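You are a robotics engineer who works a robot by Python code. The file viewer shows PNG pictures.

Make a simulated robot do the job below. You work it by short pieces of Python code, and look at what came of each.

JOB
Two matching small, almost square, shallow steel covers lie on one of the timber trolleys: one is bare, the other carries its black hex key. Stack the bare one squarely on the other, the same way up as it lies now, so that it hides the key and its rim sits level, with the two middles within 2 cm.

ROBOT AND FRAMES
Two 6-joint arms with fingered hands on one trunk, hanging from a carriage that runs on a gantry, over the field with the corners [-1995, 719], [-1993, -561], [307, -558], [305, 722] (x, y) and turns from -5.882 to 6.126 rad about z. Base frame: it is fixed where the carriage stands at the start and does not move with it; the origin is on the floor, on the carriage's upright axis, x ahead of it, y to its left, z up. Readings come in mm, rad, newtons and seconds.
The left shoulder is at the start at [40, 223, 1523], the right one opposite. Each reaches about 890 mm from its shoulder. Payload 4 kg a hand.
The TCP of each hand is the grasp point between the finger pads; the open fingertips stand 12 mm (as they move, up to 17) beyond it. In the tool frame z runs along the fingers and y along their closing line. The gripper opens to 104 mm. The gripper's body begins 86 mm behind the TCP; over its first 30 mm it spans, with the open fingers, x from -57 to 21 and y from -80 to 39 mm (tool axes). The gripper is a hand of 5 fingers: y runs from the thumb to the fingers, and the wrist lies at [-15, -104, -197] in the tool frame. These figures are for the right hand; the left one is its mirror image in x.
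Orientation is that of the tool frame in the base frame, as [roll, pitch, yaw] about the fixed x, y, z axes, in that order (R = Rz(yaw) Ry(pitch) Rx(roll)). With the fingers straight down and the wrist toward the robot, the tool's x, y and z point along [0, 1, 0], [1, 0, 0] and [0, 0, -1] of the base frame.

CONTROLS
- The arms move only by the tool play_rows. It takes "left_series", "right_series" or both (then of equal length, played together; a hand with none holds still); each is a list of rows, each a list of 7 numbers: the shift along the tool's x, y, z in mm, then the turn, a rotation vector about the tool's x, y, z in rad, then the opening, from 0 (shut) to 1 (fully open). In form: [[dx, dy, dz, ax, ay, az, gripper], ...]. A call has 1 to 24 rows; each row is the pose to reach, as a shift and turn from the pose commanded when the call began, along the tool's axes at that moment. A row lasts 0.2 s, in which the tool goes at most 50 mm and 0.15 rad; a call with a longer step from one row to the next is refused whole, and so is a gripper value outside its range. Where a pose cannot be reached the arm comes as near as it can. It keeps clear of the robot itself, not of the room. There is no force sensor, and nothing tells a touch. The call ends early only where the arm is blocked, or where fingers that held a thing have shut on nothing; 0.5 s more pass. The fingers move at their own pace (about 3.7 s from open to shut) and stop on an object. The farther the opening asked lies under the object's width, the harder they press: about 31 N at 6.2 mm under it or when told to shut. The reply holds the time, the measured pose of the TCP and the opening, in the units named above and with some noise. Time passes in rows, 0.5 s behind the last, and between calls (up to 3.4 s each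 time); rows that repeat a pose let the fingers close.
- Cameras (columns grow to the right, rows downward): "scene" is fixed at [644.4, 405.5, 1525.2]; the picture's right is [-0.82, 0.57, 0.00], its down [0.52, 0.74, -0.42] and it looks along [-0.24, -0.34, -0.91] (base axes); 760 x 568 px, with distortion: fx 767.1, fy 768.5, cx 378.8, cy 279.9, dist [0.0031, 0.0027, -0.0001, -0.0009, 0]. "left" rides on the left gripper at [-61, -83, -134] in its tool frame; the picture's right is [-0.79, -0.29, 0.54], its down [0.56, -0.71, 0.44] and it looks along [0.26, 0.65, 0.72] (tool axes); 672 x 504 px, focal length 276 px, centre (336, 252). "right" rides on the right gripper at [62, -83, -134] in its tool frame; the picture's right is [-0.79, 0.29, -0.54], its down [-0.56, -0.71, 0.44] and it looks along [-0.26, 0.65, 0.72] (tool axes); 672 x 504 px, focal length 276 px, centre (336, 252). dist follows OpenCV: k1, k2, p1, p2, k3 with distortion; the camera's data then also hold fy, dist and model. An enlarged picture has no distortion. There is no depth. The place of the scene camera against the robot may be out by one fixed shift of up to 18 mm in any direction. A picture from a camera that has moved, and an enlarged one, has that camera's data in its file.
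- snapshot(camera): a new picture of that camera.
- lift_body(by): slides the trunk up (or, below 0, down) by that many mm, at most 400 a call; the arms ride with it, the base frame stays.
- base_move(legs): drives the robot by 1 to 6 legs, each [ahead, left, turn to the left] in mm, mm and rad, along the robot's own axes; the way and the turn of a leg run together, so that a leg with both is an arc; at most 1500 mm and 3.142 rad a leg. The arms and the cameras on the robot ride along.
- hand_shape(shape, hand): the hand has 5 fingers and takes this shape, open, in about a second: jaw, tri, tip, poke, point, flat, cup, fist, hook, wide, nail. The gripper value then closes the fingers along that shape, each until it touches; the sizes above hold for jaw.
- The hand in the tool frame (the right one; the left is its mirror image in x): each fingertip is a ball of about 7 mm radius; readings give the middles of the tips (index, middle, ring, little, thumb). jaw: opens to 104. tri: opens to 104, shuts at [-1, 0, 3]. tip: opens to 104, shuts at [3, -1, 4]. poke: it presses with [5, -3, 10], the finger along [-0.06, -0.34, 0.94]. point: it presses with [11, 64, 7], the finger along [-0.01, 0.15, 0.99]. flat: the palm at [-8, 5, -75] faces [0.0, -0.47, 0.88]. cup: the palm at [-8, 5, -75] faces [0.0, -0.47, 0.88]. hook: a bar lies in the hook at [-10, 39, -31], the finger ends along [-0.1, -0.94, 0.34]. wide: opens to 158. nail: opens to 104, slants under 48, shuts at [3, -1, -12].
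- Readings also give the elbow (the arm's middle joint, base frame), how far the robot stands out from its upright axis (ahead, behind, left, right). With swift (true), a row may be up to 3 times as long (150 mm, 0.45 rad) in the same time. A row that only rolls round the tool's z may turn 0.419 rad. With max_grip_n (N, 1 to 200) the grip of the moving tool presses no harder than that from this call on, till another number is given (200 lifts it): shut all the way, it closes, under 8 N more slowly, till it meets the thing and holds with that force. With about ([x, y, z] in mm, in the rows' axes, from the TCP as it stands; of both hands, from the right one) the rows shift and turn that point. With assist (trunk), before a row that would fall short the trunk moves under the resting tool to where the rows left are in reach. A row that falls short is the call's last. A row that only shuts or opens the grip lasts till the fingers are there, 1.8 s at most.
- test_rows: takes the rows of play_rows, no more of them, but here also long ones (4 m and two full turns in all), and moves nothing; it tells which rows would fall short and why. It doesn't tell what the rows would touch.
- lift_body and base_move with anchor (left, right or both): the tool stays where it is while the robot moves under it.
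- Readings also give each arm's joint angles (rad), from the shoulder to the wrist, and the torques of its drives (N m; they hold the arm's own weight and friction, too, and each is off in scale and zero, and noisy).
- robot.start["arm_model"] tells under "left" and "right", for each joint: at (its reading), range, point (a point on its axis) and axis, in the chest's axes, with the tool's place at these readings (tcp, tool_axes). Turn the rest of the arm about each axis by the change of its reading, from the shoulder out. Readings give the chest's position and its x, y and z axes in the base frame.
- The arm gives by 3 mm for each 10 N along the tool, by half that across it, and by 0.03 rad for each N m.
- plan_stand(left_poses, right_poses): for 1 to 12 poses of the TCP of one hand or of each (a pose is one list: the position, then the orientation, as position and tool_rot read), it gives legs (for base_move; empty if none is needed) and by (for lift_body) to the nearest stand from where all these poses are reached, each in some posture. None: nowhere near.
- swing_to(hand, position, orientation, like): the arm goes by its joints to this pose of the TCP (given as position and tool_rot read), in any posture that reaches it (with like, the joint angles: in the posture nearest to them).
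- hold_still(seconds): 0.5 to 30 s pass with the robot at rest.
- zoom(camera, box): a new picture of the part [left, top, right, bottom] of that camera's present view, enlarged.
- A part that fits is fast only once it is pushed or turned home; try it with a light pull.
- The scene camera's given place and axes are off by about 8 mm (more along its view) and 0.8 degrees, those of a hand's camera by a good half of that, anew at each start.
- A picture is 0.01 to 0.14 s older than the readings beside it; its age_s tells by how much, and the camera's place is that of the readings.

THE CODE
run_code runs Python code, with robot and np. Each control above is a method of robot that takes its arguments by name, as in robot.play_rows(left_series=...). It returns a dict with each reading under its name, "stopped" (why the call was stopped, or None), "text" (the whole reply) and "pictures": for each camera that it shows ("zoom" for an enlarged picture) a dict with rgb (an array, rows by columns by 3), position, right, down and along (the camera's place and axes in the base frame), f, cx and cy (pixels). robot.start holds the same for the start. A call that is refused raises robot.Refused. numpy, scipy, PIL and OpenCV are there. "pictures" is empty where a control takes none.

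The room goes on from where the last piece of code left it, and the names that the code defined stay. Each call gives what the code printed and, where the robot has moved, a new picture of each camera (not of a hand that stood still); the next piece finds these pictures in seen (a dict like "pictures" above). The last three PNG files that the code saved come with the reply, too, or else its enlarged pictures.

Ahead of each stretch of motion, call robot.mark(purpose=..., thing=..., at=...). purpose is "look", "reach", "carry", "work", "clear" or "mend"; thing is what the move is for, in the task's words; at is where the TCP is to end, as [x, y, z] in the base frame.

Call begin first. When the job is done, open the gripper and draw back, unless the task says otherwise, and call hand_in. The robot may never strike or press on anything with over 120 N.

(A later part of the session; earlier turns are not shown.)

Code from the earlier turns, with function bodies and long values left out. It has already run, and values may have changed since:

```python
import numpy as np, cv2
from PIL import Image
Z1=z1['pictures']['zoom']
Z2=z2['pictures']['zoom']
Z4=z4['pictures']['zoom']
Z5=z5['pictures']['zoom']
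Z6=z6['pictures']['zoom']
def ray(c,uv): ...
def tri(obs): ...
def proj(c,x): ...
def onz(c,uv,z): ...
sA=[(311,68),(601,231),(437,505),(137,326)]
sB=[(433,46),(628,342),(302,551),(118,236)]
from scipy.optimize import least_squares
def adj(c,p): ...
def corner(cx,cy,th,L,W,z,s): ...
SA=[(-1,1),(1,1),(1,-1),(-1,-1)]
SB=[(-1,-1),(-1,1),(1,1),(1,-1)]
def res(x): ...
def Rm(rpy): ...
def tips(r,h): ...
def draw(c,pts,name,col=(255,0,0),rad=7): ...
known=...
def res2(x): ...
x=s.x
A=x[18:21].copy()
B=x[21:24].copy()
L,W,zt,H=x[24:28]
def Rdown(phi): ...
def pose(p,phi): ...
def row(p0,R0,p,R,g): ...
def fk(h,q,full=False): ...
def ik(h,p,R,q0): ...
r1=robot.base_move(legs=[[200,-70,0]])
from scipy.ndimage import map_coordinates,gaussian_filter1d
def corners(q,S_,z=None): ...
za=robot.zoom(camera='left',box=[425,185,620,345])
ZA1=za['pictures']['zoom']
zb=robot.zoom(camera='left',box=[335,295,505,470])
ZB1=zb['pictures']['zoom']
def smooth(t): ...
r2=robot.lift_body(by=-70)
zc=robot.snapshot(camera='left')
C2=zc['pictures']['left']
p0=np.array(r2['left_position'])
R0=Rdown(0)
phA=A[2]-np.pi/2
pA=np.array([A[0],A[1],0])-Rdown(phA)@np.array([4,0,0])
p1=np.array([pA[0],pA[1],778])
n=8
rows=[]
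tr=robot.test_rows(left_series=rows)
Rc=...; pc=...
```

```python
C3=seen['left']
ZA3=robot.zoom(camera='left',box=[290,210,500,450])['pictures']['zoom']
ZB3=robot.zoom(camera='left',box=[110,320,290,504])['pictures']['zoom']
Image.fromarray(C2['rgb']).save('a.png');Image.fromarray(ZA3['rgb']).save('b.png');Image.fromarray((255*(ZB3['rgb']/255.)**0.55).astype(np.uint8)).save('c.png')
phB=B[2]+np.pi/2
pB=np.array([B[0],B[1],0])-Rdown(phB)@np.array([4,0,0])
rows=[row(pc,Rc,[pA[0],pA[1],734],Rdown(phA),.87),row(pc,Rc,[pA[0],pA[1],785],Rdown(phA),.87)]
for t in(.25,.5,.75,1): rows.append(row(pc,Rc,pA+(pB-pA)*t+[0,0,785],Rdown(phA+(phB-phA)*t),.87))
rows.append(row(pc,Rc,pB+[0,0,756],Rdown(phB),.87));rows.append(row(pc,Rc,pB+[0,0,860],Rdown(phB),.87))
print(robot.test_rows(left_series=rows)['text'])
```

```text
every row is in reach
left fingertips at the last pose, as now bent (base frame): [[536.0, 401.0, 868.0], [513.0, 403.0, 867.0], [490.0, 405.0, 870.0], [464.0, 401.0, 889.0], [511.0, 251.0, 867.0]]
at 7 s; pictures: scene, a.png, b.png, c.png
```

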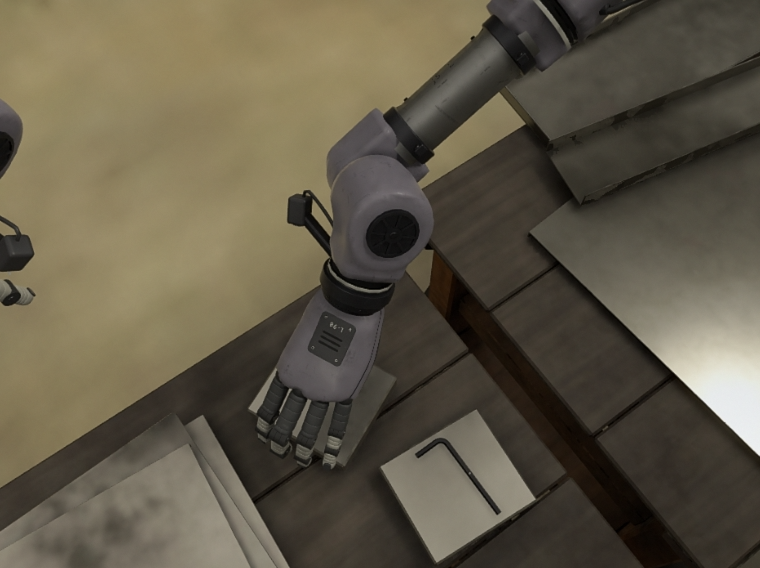

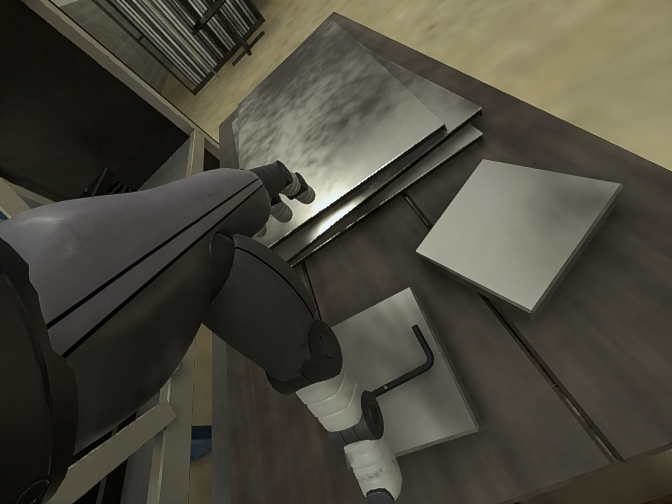

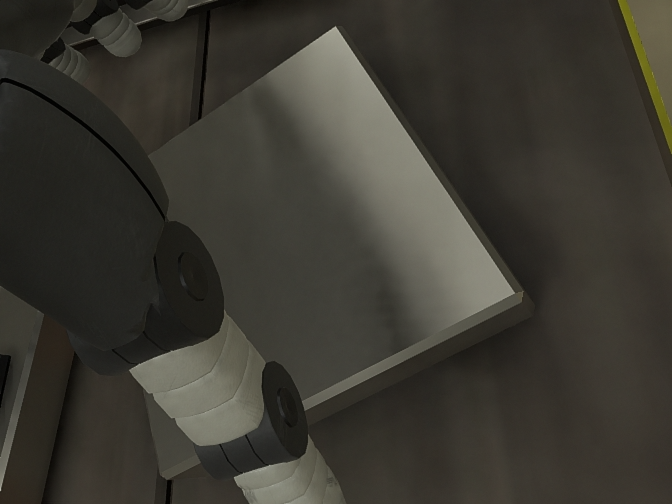

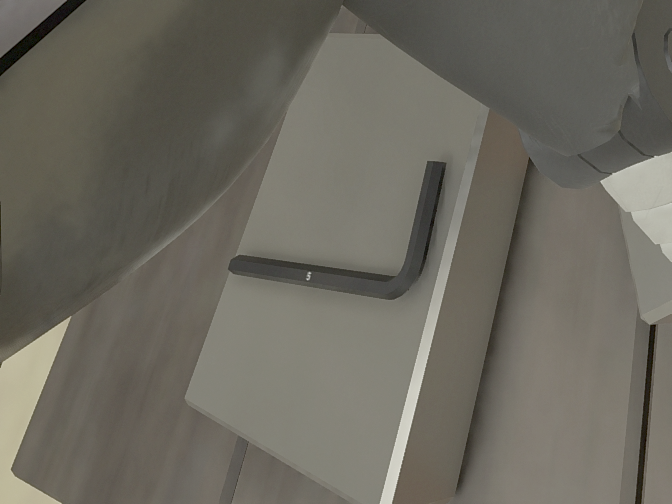

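```python
def edge(c,a,b,k=3,n=40,m=0.06):
    g=c['rgb'].astype(float).mean(2);g=cv2.GaussianBlur(g,(0,0),0.7)
    a=np.array(a,float);b=np.array(b,float);d=(b-a)/np.linalg.norm(b-a);nn=np.array([-d[1],d[0]])
    ss=np.arange(-k,k+.01,.1);ts=np.linspace(m,1-m,n);off=[]
    for t in ts:
        p=a+(b-a)*t
        pr=np.mean([map_coordinates(g,[(p+j*d)[1]+ss*nn[1],(p+j*d)[0]+ss*nn[0]],order=1) for j in range(-2,3)],0)
        gr=np.abs(gaussian_filter1d(pr,5,order=1,mode='nearest'));off.append(ss[gr.argmax()])
    off=np.array(off)
    f=least_squares(lambda w:w[0]+w[1]*ts-off,[np.median(off),0],loss='cauchy',f_scale=.3)
    w=f.x
    return a+nn*w[0],b+nn*(w[0]+w[1]),np.median(np.abs(f.fun))
E=[]  # (view, cam, obj, i, j, level, p, q)
def addE(view,c,o,i,j,a,b,lev='t',k=3):
    p,q,e=edge(c,a,b,k);E.append((view,c,o,i,j,lev,p,q))
    if e>.35: print('weak',view,o,i,j,lev,e)
def quad(view,c,o,pts,k=3):
    for i in range(4): addE(view,c,o,i,(i+1)%4,pts[i],pts[(i+1)%4],k=k)
quad('s',Z1,'A',sA);quad('s',Z2,'B',sB)
quad('l0',Z5,'A',[(620,59),(362,406),(50,338),(264,50)]);quad('l0',Z6,'B',[(526,260),(220,432),(126,192),(376,29)])
quad('r',Z4,'A',[(495,417),(-16,449),(158,64),(558,106)])
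quad('l1',ZA1,'A',[(595,140),(368,461),(61,288),(240,42)])
addE('l1',ZB1,'B',0,1,(536,375),(262,459));addE('l1',ZB1,'B',1,2,(172,268),(143,145));addE('l1',ZB1,'B',2,3,(143,145),(366,37));addE('l1',ZB1,'B',3,0,(366,37),(536,375))
quad('l2',C2,'A',[(620,184),(529,310),(416,250),(484,159)],k=2)
addE('l3',ZA3,'A',0,1,(515,293),(306,399));addE('l3',ZA3,'A',3,0,(336,27),(515,293));addE('l3',ZA3,'A',2,3,(152,154),(336,27));addE('l3',ZA3,'A',1,2,(160,470),(145,397))
addE('l3',ZB3,'B',0,1,(352,498),(186,398));addE('l3',ZB3,'B',1,2,(186,398),(288,110));addE('l3',ZB3,'B',3,0,(479,104),(381,498))
addE('l3',ZB3,'B',3,0,(488,115),(393,498),'c');addE('l3',ZB3,'B',3,0,(527,165),(458,487),'b')
addE('l3',ZA3,'A',0,1,(521,302),(309,409),'c')
addE('l0',Z5,'A',1,2,(360,416),(49,347),'c');addE('l0',Z5,'A',0,1,(626,66),(372,412),'c')
addE('l0',Z5,'A',1,2,(376,466),(74,394),'b');addE('l0',Z6,'B',0,1,(550,300),(251,466),'b')
addE('s',Z1,'A',2,3,(436,511),(136,332),'c');
def adjc(c,p): # error in the camera's own axes
    M=np.c_[c['right'],c['down'],c['along']]
    return adj(c,np.r_[M@p[:3],M@p[3:6]])
def ldist(c,X,Y,pts):
    n=np.cross(X-c['position'],Y-c['position']);n/=np.linalg.norm(n)
    return [ray(c,p)[1]@n*np.linalg.norm((X+Y)/2-c['position']) for p in pts]
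LV=['l0','l1','l2','l3']
def cam_of(y,view,c):
    if view=='s': return adj(c,y[:6])
    if view=='r': return adj(c,y[12:18])
    k=LV.index(view);return adj(adjc(c,y[6:12]),y[30+6*k:36+6*k])
def res3(y):
    r=[];L,W,zt,H,ch,cz=y[24:30]
    for view,c,o,i,j,lev,p,q in E:
        qq,SS=(y[18:21],SA) if o=='A' else (y[21:24],SB)
        d=(L,W,zt) if lev=='t' else (L+2*ch,W+2*ch,zt-(cz if lev=='c' else H))
        r+=list(np.array(ldist(cam_of(y,view,c),corner(*qq,*d,SS[i]),corner(*qq,*d,SS[j]),[p,q]))/(.25 if lev=='t' else .4))
    for ci,c,X,uv in known:
        dd=(X-c['position'])@c['along']
        r+=list((proj(cam_of(y,['s','l0','r'][ci],c),X)-uv)/(1.5*c['f']/dd))
    r+=list(y[:3]/9)+list(y[3:6]/.01)+list(y[6:9]/4)+list(y[9:12]/.007)+list(y[12:15]/4)+list(y[15:18]/.007)+[(ch-cz)/.3]
    r+=list((y[30:].reshape(-1,6)/[.6,.6,.6,.0015,.0015,.0015]).ravel())
    return np.array(r)
y0=np.r_[x[:6],np.zeros(6),x[12:28],2,2,np.zeros(24)]
s=least_squares(res3,y0,loss='soft_l1',x_scale='jac');y=s.x
cov=np.linalg.inv(s.jac.T@s.jac)
print(y[:18].reshape(3,6)*[1,1,1,57.3,57.3,57.3]);print(y[18:30],np.degrees(y[[20,23]]));print(np.sqrt(np.diag(cov))[18:30]);print(y[30:].reshape(-1,6)*[1,1,1,57.3,57.3,57.3]);print(s.fun)
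```

```text
[[ 5.1  -4.94  4.72 -0.47 -0.6  -0.07]
 [-0.31  3.59 -3.6   0.06  0.04 -0.02]
 [-1.28  5.99 -4.84  0.18  0.32  0.27]]
[574.57 171.38   2.   514.87 327.47  -0.08 116.34 106.33 744.06  23.1
   2.03   2.06] [114.62  -4.52]
[0.92 0.77 0.   0.89 0.71 0.   0.28 0.27 1.42 0.35 0.14 0.21]
[[ 0.07 -0.15  0.19 -0.07 -0.01 -0.  ]
 [-0.14 -0.04  0.04 -0.01  0.01  0.02]
 [-0.42 -0.14 -1.1  -0.    0.06 -0.06]
 [ 0.17  0.7   0.38  0.17 -0.02  0.04]]
[ 0.46  0.08  0.11  0.33  0.17 -0.   -0.3   0.03 -0.08 -0.47 -0.14 -0.08
  0.27  0.05 -0.03  0.34 -0.18  0.01 -0.03 -0.1   0.04  0.24  0.24  0.05
  0.    0.12  0.57 -0.64 -0.42  0.06  0.01  0.13  0.05  0.19  0.22  0.23
  0.18  0.06  0.17  0.42  0.02 -0.08  0.   -0.03  0.05 -0.06  0.01  0.03
  0.01  0.19 -0.35  0.35 -0.01  0.02 -0.04  0.04  0.13 -0.49  0.39 -0.59
 -0.97  0.03  0.26 -0.37 -0.2   0.2  -0.31 -0.26 -0.35  0.3  -0.33 -1.19
  0.1   0.09  0.02  0.25 -0.35  0.   -0.18 -0.16 -0.2  -0.13 -0.06 -0.06
  0.14  0.07 -0.02  0.    0.12  0.06  0.15  0.1   0.19 -0.02 -1.03 -0.09
 -0.91  1.1  -0.46  0.35 -0.01 -0.85 -0.12 -0.37  0.67 -1.47 -0.98 -0.09
  0.4   0.47 -1.09 -0.18  0.82 -0.73  1.22 -1.02  0.52 -0.15  0.57 -0.55
  0.52 -0.81 -1.04 -0.12 -0.08  0.9  -0.9   0.14  0.1  -0.04 -0.32  1.5
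 -1.21  0.46  0.79  0.68 -0.11  0.11 -0.25  0.32 -0.86 -0.14 -0.05 -0.23
 -0.07  0.07 -0.08  0.11  0.2  -0.7  -0.23 -1.84 -0.03  0.69 -0.68  0.28
  1.16  0.64  2.   -0.21  0.44]
at 7 s; pictures: none, as the robot has not moved
```

```python
A=y[18:21].copy();B=y[21:24].copy();L,W,zt,H=y[24:28]
phA=A[2]-np.pi/2;phB=B[2]+np.pi/2
pA=np.array([A[0],A[1],735.])-Rdown(phA)@np.array([4,-0.5,0])
robot.mark(purpose='reach',thing='bare steel cover',at=list(map(float,pA)))
rows=[]
for i in range(1,6):
    t=smooth(i/5);rows.append(row(pc,Rc,pc+(pA-pc)*t,Rdown(phA),.87-.08*i/5))
for g in(.75,.71,.68,.65): rows.append(row(pc,Rc,pA,Rdown(phA),g))
r4=robot.play_rows(left_series=rows);print(r4['text']);pc=pA.copy();Rc=Rdown(phA)
```

```text
clock: 10.3
left_position: [583.4, 168.2, 742.6]
left_tool_rot: [-3.106, 0.009, 2.007]
left_width: 121.2
left_shape: wide
left_fingertips: [[-10.9, 57.4, 2.9], [10.2, 59.2, 4.0], [31.3, 58.1, -0.4], [55.7, 55.1, -17.4], [2.7, -73.7, -4.9]]
left_joint angles: [-0.131, -0.127, 0.0, 1.107, -0.745, -0.503, 0.965]
left_joint torques: [-1.94, -4.45, 0.13, -1.19, 0.93, 0.53, 0.11]
left_elbow: [224.3, 110.1, 1108.3]
right_position: [821.5, -13.5, 897.7]
right_tool_rot: [-3.141, -0.002, 1.569]
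right_width: 103.7
right_shape: jaw
right_fingertips: [[11.7, 58.3, 3.3], [-10.1, 58.4, 4.4], [-31.1, 59.5, 0.0], [-55.6, 55.0, -17.9], [-0.4, -59.4, 1.6]]
right_joint angles: [0.628, -0.346, 0.0, 0.672, 2.606, 0.728, -2.731]
right_joint torques: [17.77, -6.85, -0.07, 7.22, 0.63, -0.73, 0.12]
right_elbow: [453.6, -174.9, 1207.6]
left joints allow a turn about the tool's z of: [0.175, -0.698]
trunk travel left (down, up): [-626.0, 174.0]
robot x, y, heading: [201.4, -67.3, -0.003]
stands out: [697.0, 94.0, 320.0, 293.0]
chest position: [200.2, -67.6, 1454.0]
chest axes: [[1.0, 0.0001, 0.0007], [-0.0001, 1.0, 0.0015], [-0.0007, -0.0015, 1.0]]
at 10 s; pictures: scene, left
```

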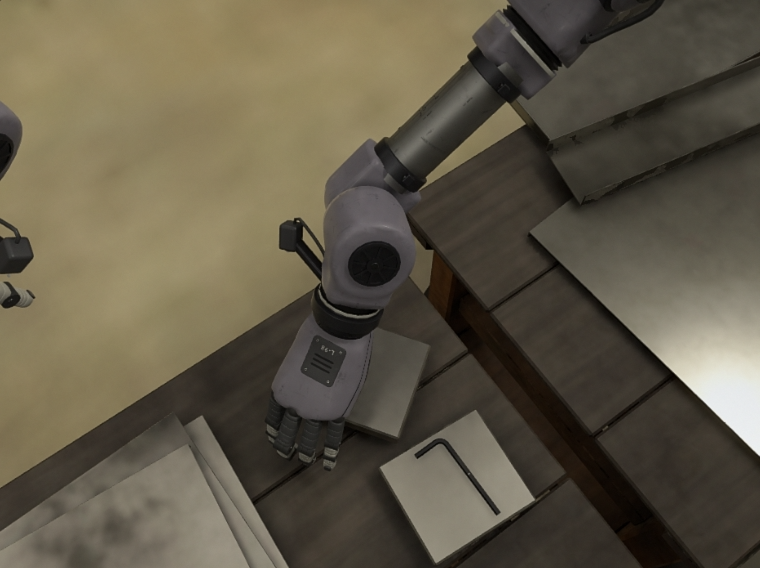

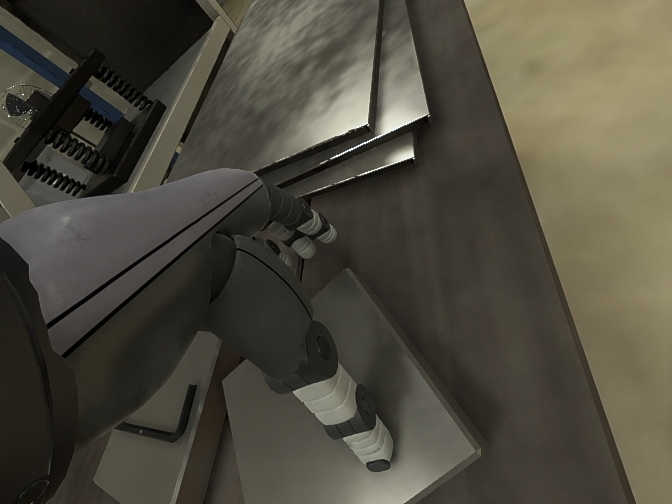

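```python
C4=seen['left'];SC4=seen['scene']
print(tips(r4,'left'));print(np.array(rows));print(r4['stopped'],pA)
ZS4=robot.zoom(camera='scene',box=[250,300,490,480])['pictures']['zoom']
ZA4=robot.zoom(camera='left',box=[180,200,520,504])['pictures']['zoom']
def save(c,name,g=.6): Image.fromarray((255*(c['rgb']/255.)**g).astype(np.uint8)).save(name)
save(ZS4,'a.png');save(ZA4,'b.png')
cs=adj(SC4,y[:6]);cl=adjc(C4,y[6:12])
for uv in[(430,345),(398,436)]: print('scene',onz(cs,uv,zt))
for uv in[(347,268),(476,449),(222,380)]: print('left',onz(cl,uv,zt))
print(tri([(cs,(398,436)),(cl,(222,380))]))
print(corners(A,SA))
```

```text
[[639.92 182.47 737.76]
 [632.61 202.33 736.4 ]
 [622.82 221.09 740.65]
 [610.28 242.33 757.53]
 [515.63 139.66 750.09]]
[[-0.1   0.05  4.47  0.    0.    0.    0.85]
 [-0.33  0.17 15.14  0.    0.    0.    0.84]
 [-0.62  0.31 27.86  0.    0.    0.    0.82]
 [-0.85  0.43 38.53  0.    0.    0.    0.81]
 [-0.95  0.47 43.    0.    0.    0.    0.79]
 [-0.95  0.47 43.    0.    0.    0.    0.75]
 [-0.95  0.47 43.    0.    0.    0.    0.71]
 [-0.95  0.47 43.    0.    0.    0.    0.68]
 [-0.95  0.47 43.    0.    0.    0.    0.65]]
None [576.69 167.96 735.  ]
scene [449.76 194.39 744.06]
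scene [535.88 254.98 744.06]
left [604.66 159.13 744.06]
left [517.67  98.53 744.06]
left [537.51 256.18 744.06]
(array([536.76, 255.09, 745.06]), [np.float64(0.7374701216630721), np.float64(0.7374701216630035)])
[[550.47  96.35 744.06]
 [502.01 202.13 744.06]
 [598.67 246.41 744.06]
 [647.13 140.64 744.06]]
at 11 s; pictures: a.png, b.png
```

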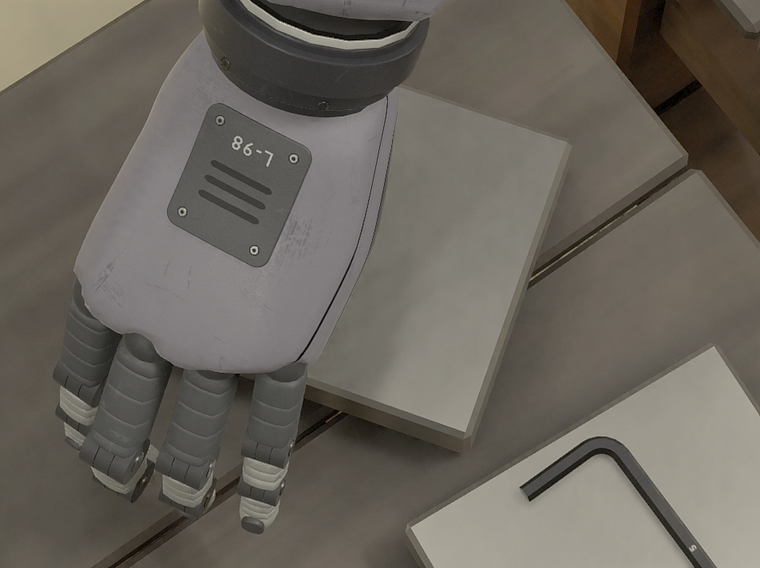

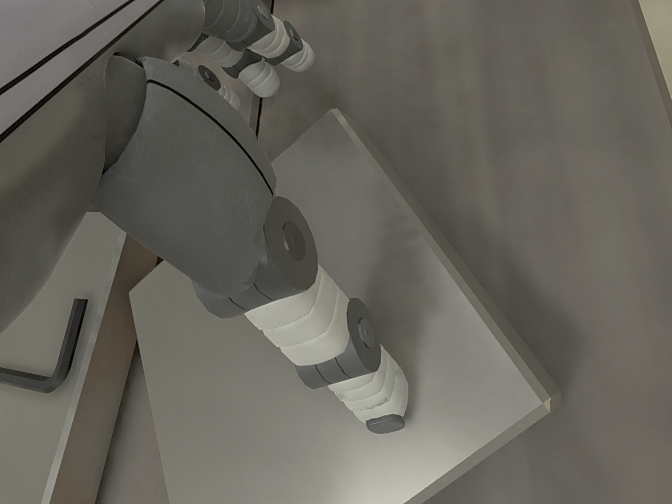

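```python
A2=np.array([527.4,177.0,np.radians(124.9)]);phA=A2[2]-np.pi/2
pA=np.array([A2[0],A2[1],735.])-Rdown(phA)@np.array([4,-0.5,0])
robot.mark(purpose='mend',thing='bare steel cover',at=list(map(float,pA)))
ph0=A[2]-np.pi/2
rows=[row(pc,Rc,pc+[2,0,8],Rc,.84),row(pc,Rc,pc+[3,0,18],Rc,.85),row(pc,Rc,pc+[0,0,29],Rc,.86)]
for t,z in((.2,771),(.5,772),(.8,770),(1,764)):
    p=pc+(pA-pc)*t;p[2]=z;rows.append(row(pc,Rc,p,Rdown(ph0+(phA-ph0)*t),.86))
tr=robot.test_rows(left_series=rows+[row(pc,Rc,pA,Rdown(phA),.8),row(pc,Rc,pA+[0,0,45],Rdown(phA),.8),row(pc,Rc,pB+[0,0,780],Rdown(phB),.8),row(pc,Rc,pB+[0,0,756],Rdown(phB),.8)]);print(tr['text'])
if 'short' not in tr['text']:
    r5=robot.play_rows(left_series=rows);print(r5['text']);pc=p.copy();Rc=Rdown(phA)
```

```text
every row is in reach
left fingertips at the last pose, as now bent (base frame): [[533.0, 384.0, 753.0], [512.0, 387.0, 752.0], [491.0, 388.0, 756.0], [467.0, 386.0, 774.0], [510.0, 258.0, 759.0]]
clock: 13.1
left_position: [528.3, 173.8, 762.9]
left_tool_rot: [3.14, 0.003, 2.18]
left_width: 134.8
left_shape: wide
left_fingertips: [[-12.9, 73.9, -6.9], [9.9, 75.1, -6.3], [32.9, 73.5, -10.0], [57.5, 68.0, -28.3], [-0.1, -77.1, -6.6]]
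left_joint angles: [-0.302, -0.159, 0.0, 1.292, -0.915, -0.583, 1.203]
left_joint torques: [3.09, -2.6, -0.1, 6.27, -0.97, 0.29, -0.1]
left_elbow: [167.2, 99.6, 1120.6]
right_position: [819.0, -14.5, 898.9]
right_tool_rot: [-3.141, 0.0, 1.569]
right_width: 103.7
right_shape: jaw
right_fingertips: [[11.7, 58.3, 3.3], [-10.1, 58.4, 4.4], [-31.1, 59.5, 0.0], [-55.6, 55.0, -17.9], [-0.4, -59.4, 1.6]]
right_joint angles: [0.628, -0.347, 0.0, 0.674, 2.608, 0.73, -2.731]
right_joint torques: [17.61, -6.69, -0.27, 7.35, 0.65, -0.7, 0.11]
right_elbow: [453.6, -174.9, 1207.6]
left joints allow a turn about the tool's z of: [3.665, -0.175]
trunk travel left (down, up): [-626.0, 174.0]
robot x, y, heading: [201.3, -67.5, -0.003]
stands out: [696.0, 101.0, 340.0, 294.0]
chest position: [199.5, -70.1, 1452.8]
chest axes: [[1.0, 0.0, 0.0001], [0.0, 1.0, 0.0], [-0.0001, 0.0, 1.0]]
at 13 s; pictures: scene, left
```

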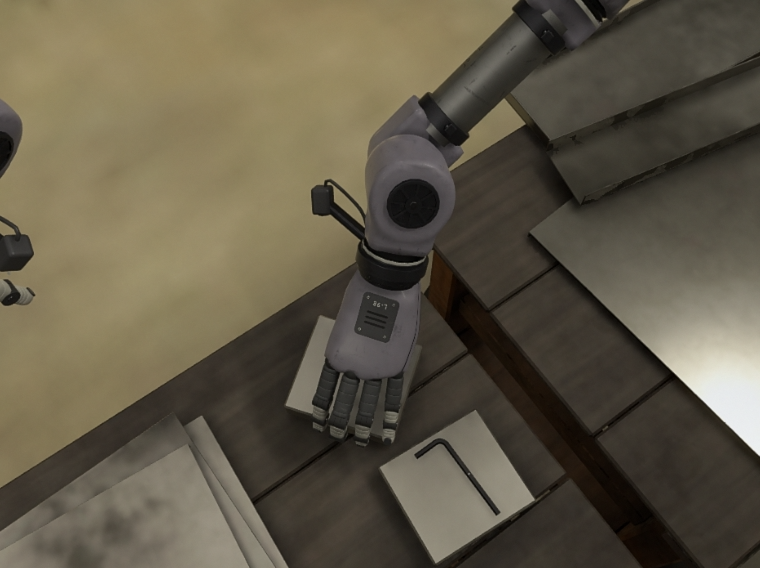

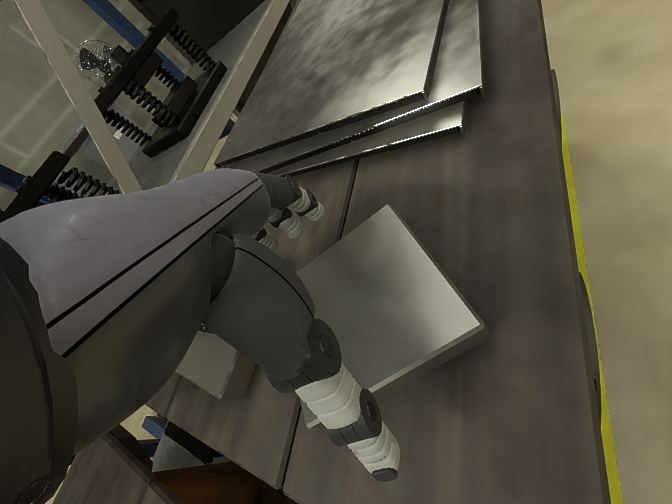

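```python
C5=seen['left'];SC5=seen['scene']
ZA5=robot.zoom(camera='left',box=[280,190,500,440])['pictures']['zoom']
ZS5=robot.zoom(camera='scene',box=[260,300,460,460])['pictures']['zoom']
def overlay(c,polys,name,g=.6):
    im=np.ascontiguousarray((255*(c['rgb']/255.)**g).astype(np.uint8))
    for X,col in polys:
        for u in proj(c,X): cv2.circle(im,(int(round(u[0])),int(round(u[1]))),2,col,-1)
    Image.fromarray(im).save(name)
overlay(adjc(ZA5,y[6:12]),[(corners(A2,SA),(255,0,0))],'a.png');overlay(adj(ZS5,y[:6]),[(corners(A2,SA),(255,0,0)),(corners(B,SB),(0,255,0))],'b.png')
cl=adjc(C5,y[6:12]);Rt=Rm(r5['left_tool_rot'])
for uv in[(386,206),(479,323),(307,424)]: X=onz(cl,uv,zt);print(X,Rt.T@(X-r5['left_position']))
print(corners(A2,SA))
```

```text
[611.28 161.76 744.06] [-57.3   61.13  19.11]
[528.12  96.98 744.06] [-62.84 -44.13  18.95]
[457.83 189.43 744.06] [ 53.2  -48.87  18.6 ]
[[517.08  98.87 744.06]
 [450.52 194.29 744.06]
 [537.72 255.13 744.06]
 [604.28 159.71 744.06]]
at 13 s; pictures: a.png, b.png
```

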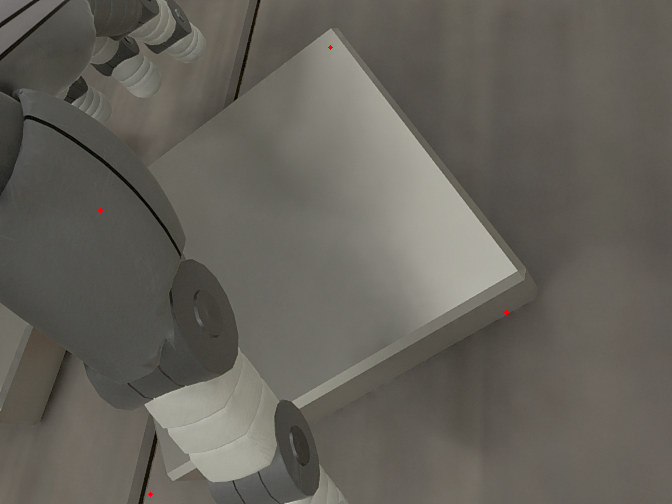

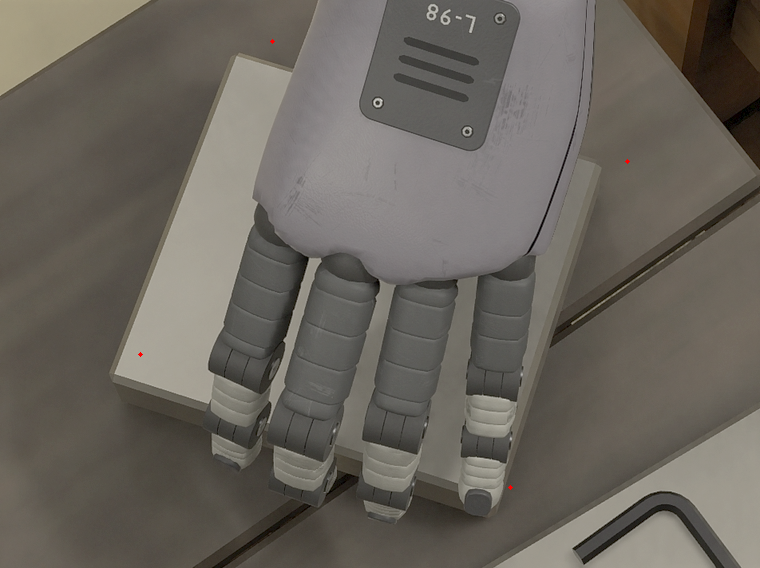

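```python
def fitpose(edges,q0,SS,z=None):
    def f(q):
        r=[]
        for c,i,j,p,qq in edges: r+=ldist(c,corner(*q,L,W,zt if z is None else z,SS[i]),corner(*q,L,W,zt if z is None else z,SS[j]),[p,qq])
        return r
    s=least_squares(f,q0);return s.x,s.fun
def eds(c,lst,k=3): return [(c,i,j)+edge(c,a,b,k)[:2] for i,j,a,b in lst]
e1=eds(adjc(ZA5,y[6:12]),[(0,1,(517,269),(294,403)),(3,0,(331,29),(517,269)),(2,3,(152,162),(331,29))])
e2=eds(adj(ZS5,y[:6]),[(3,0,(237,56),(114,374)),(2,3,(206,401),(114,374)),(0,1,(237,56),(290,72))])
q1,f1=fitpose(e1,A2,SA);q2,f2=fitpose(e2,A2,SA);print(q1,np.degrees(q1[2]),f1,q2,np.degrees(q2[2]),f2)
A3=(q1+q2)/2;phA=A3[2]-np.pi/2
pA=np.array([A3[0],A3[1],735.])-Rdown(phA)@np.array([4,-1,0])
if np.linalg.norm(q1[:2]-q2[:2])<2.5:
    robot.mark(purpose='reach',thing='bare steel cover',at=list(map(float,pA)))
    ph0=A2[2]-np.pi/2;rows=[]
    for t,z,g in((.45,761,.86),(.85,755,.86),(1,747,.86),(1,739,.85),(1,735,.83)):
        p=pc+(pA-pc)*t;p[2]=z;rows.append(row(pc,Rc,p,Rdown(ph0+(phA-ph0)*t),g))
    r6=robot.play_rows(left_series=rows);print(pA,r6['text']);pc=pA.copy();Rc=Rdown(phA)
```

```text
[535.33 175.12   2.22] 127.01824205296637 [-0.34 -0.23  0.11 -0.08 -0.4  -0.38] [536.23 174.83   2.22] 126.93842789036711 [ 0.01 -0.01  0.09  0.06  0.09  0.07]
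[538.99 172.38 735.  ] clock: 14.6
left_position: [537.6, 172.7, 733.9]
left_tool_rot: [-3.142, 0.001, 2.214]
left_width: 132.6
left_shape: wide
left_fingertips: [[-12.1, 68.6, -4.2], [10.3, 72.0, -4.8], [33.1, 73.7, -7.5], [56.9, 64.1, -25.4], [0.3, -68.1, -2.1]]
left_joint angles: [-0.227, -0.134, 0.0, 1.103, -1.047, -0.541, 1.412]
left_joint torques: [3.71, -2.75, -0.09, 6.21, -0.67, 0.15, -0.2]
left_elbow: [192.3, 108.8, 1112.5]
right_position: [818.8, -14.5, 898.6]
right_tool_rot: [-3.141, 0.0, 1.569]
right_width: 103.7
right_shape: jaw
right_fingertips: [[11.7, 58.3, 3.3], [-10.1, 58.4, 4.4], [-31.1, 59.5, 0.0], [-55.6, 55.0, -17.9], [-0.4, -59.4, 1.6]]
right_joint angles: [0.628, -0.347, 0.0, 0.672, 2.606, 0.728, -2.731]
right_joint torques: [18.15, -6.06, -0.13, 7.2, 0.74, -0.7, 0.07]
right_elbow: [453.6, -174.9, 1207.6]
left joints allow a turn about the tool's z of: [0.349, -0.524]
trunk travel left (down, up): [-626.0, 174.0]
robot x, y, heading: [201.3, -67.5, -0.003]
stands out: [696.0, 94.0, 337.0, 294.0]
chest position: [199.4, -70.2, 1452.8]
chest axes: [[1.0, 0.0, 0.0], [0.0, 1.0, -0.0001], [0.0, 0.0001, 1.0]]
at 15 s; pictures: scene, left
```

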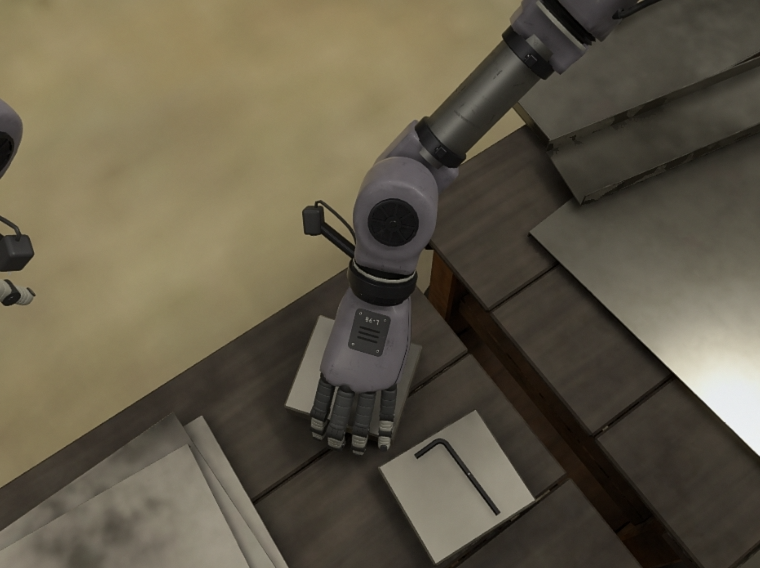

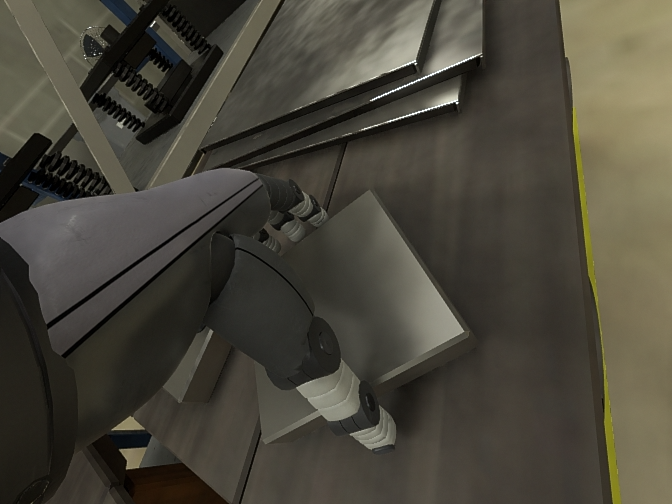

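```python
C6=seen['left'];ZA6=robot.zoom(camera='left',box=[240,175,490,460])['pictures']['zoom']
robot.mark(purpose='reach',thing='bare steel cover',at=list(map(float,pA)))
r7=robot.play_rows(left_series=[[0,0,0,0,0,0,.73],[0,0,0,0,0,0,.65]],max_grip_n=25);print(r7['text'])
C7=r7['pictures'].get('left')
ZA7=robot.zoom(camera='left',box=[240,175,490,460])['pictures']['zoom'];save(ZA7,'a.png')
```

```text
clock: 16.3
left_position: [537.1, 172.5, 735.1]
left_tool_rot: [-3.135, 0.002, 2.212]
left_width: 113.5
left_shape: wide
left_fingertips: [[-11.3, 61.7, 0.7], [10.1, 61.6, 0.7], [31.0, 61.8, -0.9], [55.1, 54.7, -18.1], [0.3, -58.5, 1.0]]
left_joint angles: [-0.227, -0.136, 0.0, 1.11, -1.033, -0.546, 1.398]
left_joint torques: [3.6, -1.9, 0.08, 6.17, -0.7, 0.14, -0.17]
left_elbow: [193.1, 107.1, 1112.0]
right_position: [818.9, -15.0, 897.6]
right_tool_rot: [-3.141, 0.0, 1.569]
right_width: 103.7
right_shape: jaw
right_fingertips: [[11.7, 58.3, 3.3], [-10.1, 58.4, 4.4], [-31.1, 59.5, 0.0], [-55.6, 55.0, -17.9], [-0.4, -59.4, 1.6]]
right_joint angles: [0.628, -0.346, 0.0, 0.672, 2.606, 0.728, -2.731]
right_joint torques: [17.81, -6.7, -0.05, 7.39, 0.66, -0.68, 0.11]
right_elbow: [453.6, -174.9, 1207.6]
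left joints allow a turn about the tool's z of: [0.349, -0.524]
trunk travel left (down, up): [-626.0, 174.0]
robot x, y, heading: [201.3, -67.5, -0.003]
stands out: [695.0, 94.0, 329.0, 294.0]
chest position: [199.2, -70.3, 1452.9]
chest axes: [[1.0, 0.0, -0.0003], [0.0, 1.0, -0.0002], [0.0003, 0.0002, 1.0]]
at 16 s; pictures: scene, left, a.png
```

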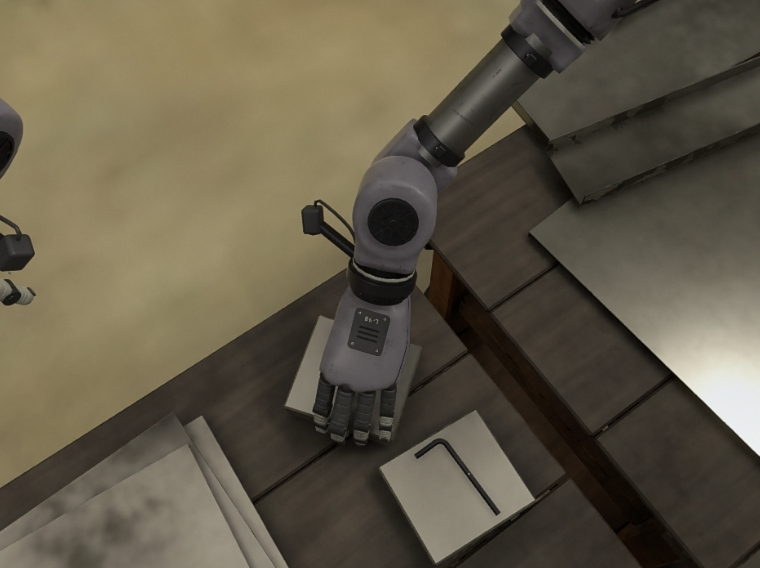

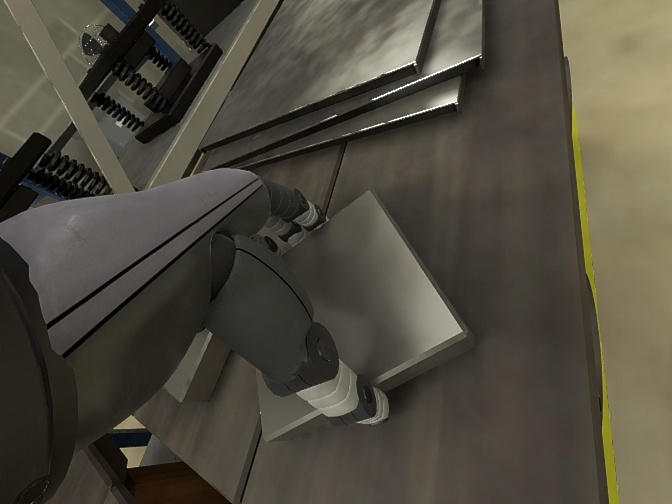

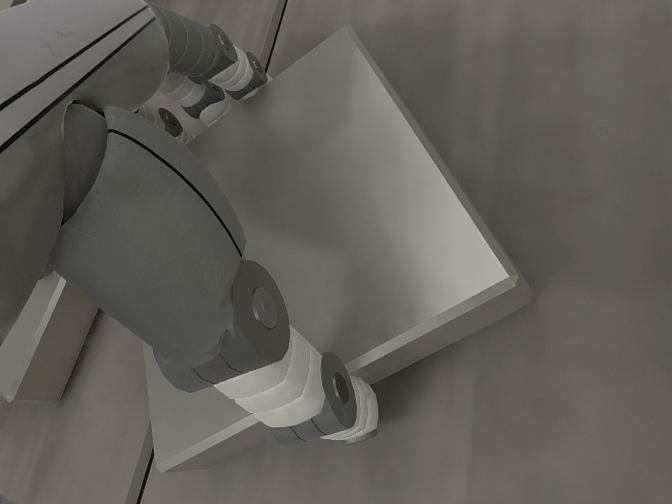

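```python
pB=np.array([B[0],B[1],758.])-Rdown(phB)@np.array([4,0,0])
robot.mark(purpose='carry',thing='bare steel cover',at=list(map(float,pB)))
rows=[row(pc,Rc,pc+[0,0,d],Rc,.65) for d in(4,13,25,37,46)]
r8=robot.play_rows(left_series=rows);print(r8['text']);pc=pc+[0,0,46]
ZA8=robot.zoom(camera='left',box=[240,175,490,460])['pictures']['zoom'];save(ZA8,'a.png')
ZS8=robot.zoom(camera='scene',box=[260,300,460,460])['pictures']['zoom'];save(ZS8,'b.png')
ZSB8=robot.zoom(camera='scene',box=[365,395,555,568])['pictures']['zoom'];overlay(adj(ZSB8,y[:6]),[(corners(B,SB),(0,255,0))],'c.png')
```

```text
clock: 17.8
left_position: [537.5, 171.9, 779.9]
left_tool_rot: [-3.141, 0.001, 2.212]
left_width: 94.6
left_shape: wide
left_fingertips: [[-11.4, 55.7, 3.5], [9.9, 57.5, 3.8], [31.1, 56.3, 0.7], [53.8, 52.9, -17.3], [-0.3, -57.8, 1.8]]
left_joint angles: [-0.298, -0.178, 0.0, 1.351, -0.88, -0.646, 1.155]
left_joint torques: [3.41, -3.06, 0.0, 6.34, -0.99, 0.25, -0.11]
left_elbow: [169.5, 93.9, 1119.9]
right_position: [819.4, -14.9, 897.8]
right_tool_rot: [-3.141, 0.0, 1.569]
right_width: 103.7
right_shape: jaw
right_fingertips: [[11.7, 58.3, 3.3], [-10.1, 58.4, 4.4], [-31.1, 59.5, 0.0], [-55.6, 55.0, -17.9], [-0.4, -59.4, 1.6]]
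right_joint angles: [0.628, -0.346, 0.0, 0.672, 2.606, 0.728, -2.731]
right_joint torques: [17.42, -6.55, -0.19, 7.73, 0.68, -0.65, 0.1]
right_elbow: [453.6, -174.9, 1207.6]
left joints allow a turn about the tool's z of: [3.665, 0.0]
trunk travel left (down, up): [-626.0, 174.0]
robot x, y, heading: [201.3, -67.5, -0.003]
stands out: [696.0, 99.0, 328.0, 294.0]
chest position: [199.4, -70.2, 1452.8]
chest axes: [[1.0, 0.0, 0.0], [0.0, 1.0, 0.0], [0.0, 0.0, 1.0]]
stopped in row 5 (left hand): the held thing left the tool; the commanded pose is now the measured one
at 18 s; pictures: scene, left, a.png, b.png, c.png
```

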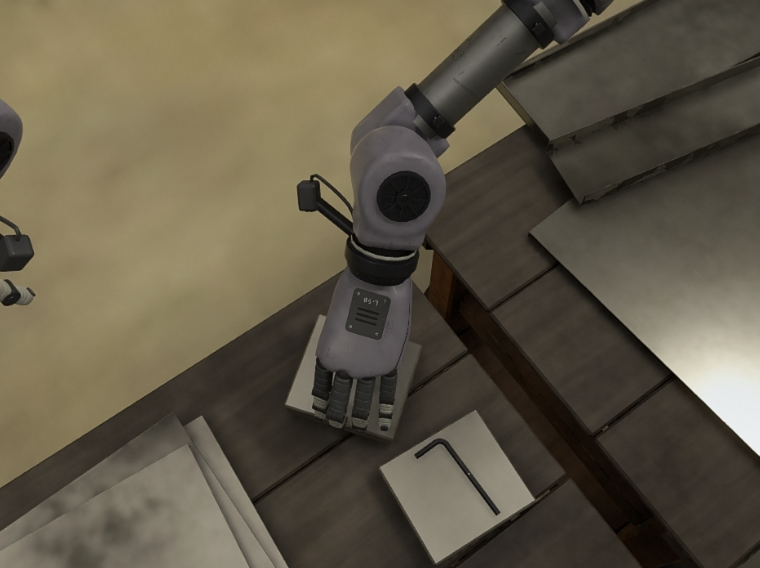

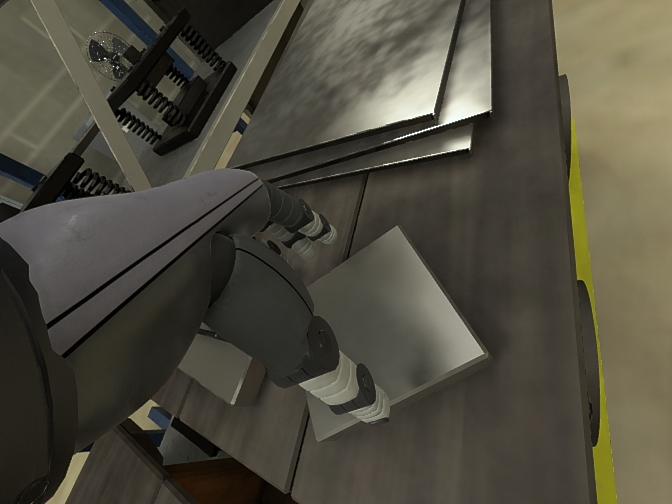

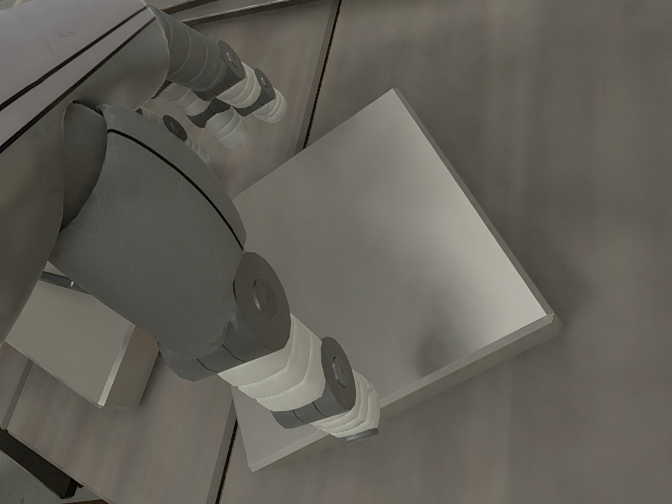

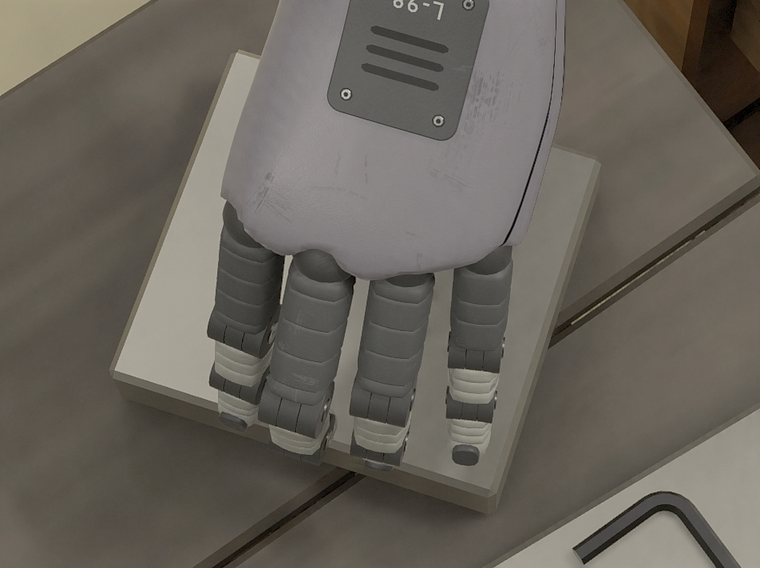

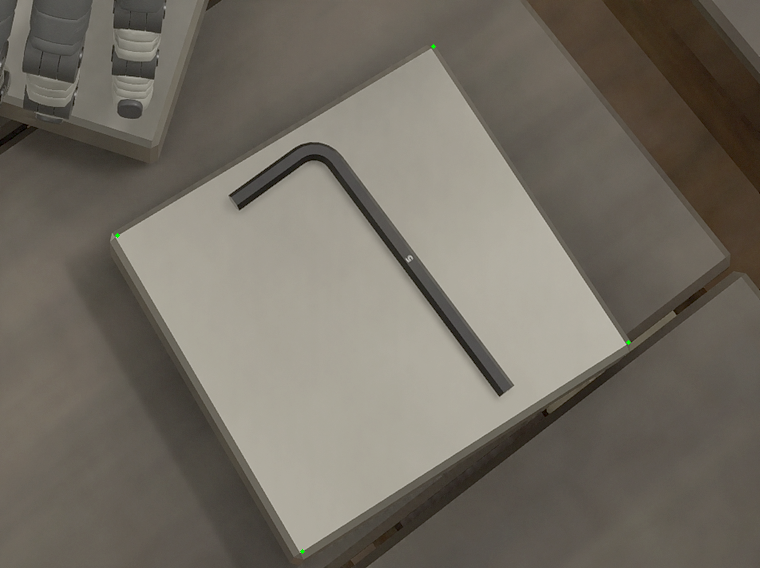

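```python
def wire(c,q,SS,name,tp=None,sc=2,crop=None):
    im=cv2.resize((255*(c['rgb']/255.)**.6).astype(np.uint8),None,fx=sc,fy=sc,interpolation=cv2.INTER_CUBIC)
    for d,col in(((L,W,zt),(255,0,0)),((L+4,W+4,zt-H),(0,255,0))):
        u=proj(c,np.array([corner(*q,*d,s) for s in SS]))*sc
        cv2.polylines(im,[u.round().astype(np.int32)],True,col,1)
    if tp is not None:
      for X in tp:
        u=proj(c,X)*sc;dd=(X-c['position'])@c['along']
        cv2.circle(im,(int(u[0]),int(u[1])),int(7*sc*c['f']/dd),(0,255,255),1)
    if crop: im=im[crop[1]*sc:crop[3]*sc,crop[0]*sc:crop[2]*sc]
    Image.fromarray(im).save(name)
wire(adjc(ZA6,y[6:12]),A3,SA,'a.png',tips(r6,'left'),crop=(100,0,560,504))
wire(adjc(ZA7,y[6:12]),A3,SA,'b.png',tips(r7,'left'),crop=(100,0,560,504))
wire(adjc(ZA8,y[6:12]),A3,SA,'c.png',tips(r8,'left'),crop=(100,0,560,504))
sn=robot.snapshot(camera='left');print(sn['text'],sn.keys())
e1=eds(adjc(ZA8,y[6:12]),[(0,1,(546,314),(381,398)),(3,0,(392,89),(546,314)),(2,3,(236,196),(392,89)),(1,2,(251,470),(233,398))])
e2=eds(adj(ZS8,y[:6]),[(3,0,(235,53),(114,371)),(2,3,(212,400),(114,371)),(2,3,(410,465),(491,490)),(1,2,(491,490),(596,159))])
q1,f1=fitpose(e1,A2,SA);q2,f2=fitpose(e2,A2,SA);print(q1,np.degrees(q1[2]),f1,q2,np.degrees(q2[2]),f2)
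```

```text
taken dict_keys(['stopped', 'text', 'taken', 'pictures'])
[534.3  172.75   2.22] 127.14363476837104 [0.2  0.45 0.19 0.59 0.17 0.65 0.76 0.17] [535.51 173.8    2.22] 126.98368521837635 [ 0.05 -0.02 -0.02 -0.03  0.02  0.03  0.02  0.  ]
at 18 s; pictures: a.png, b.png, c.png
```

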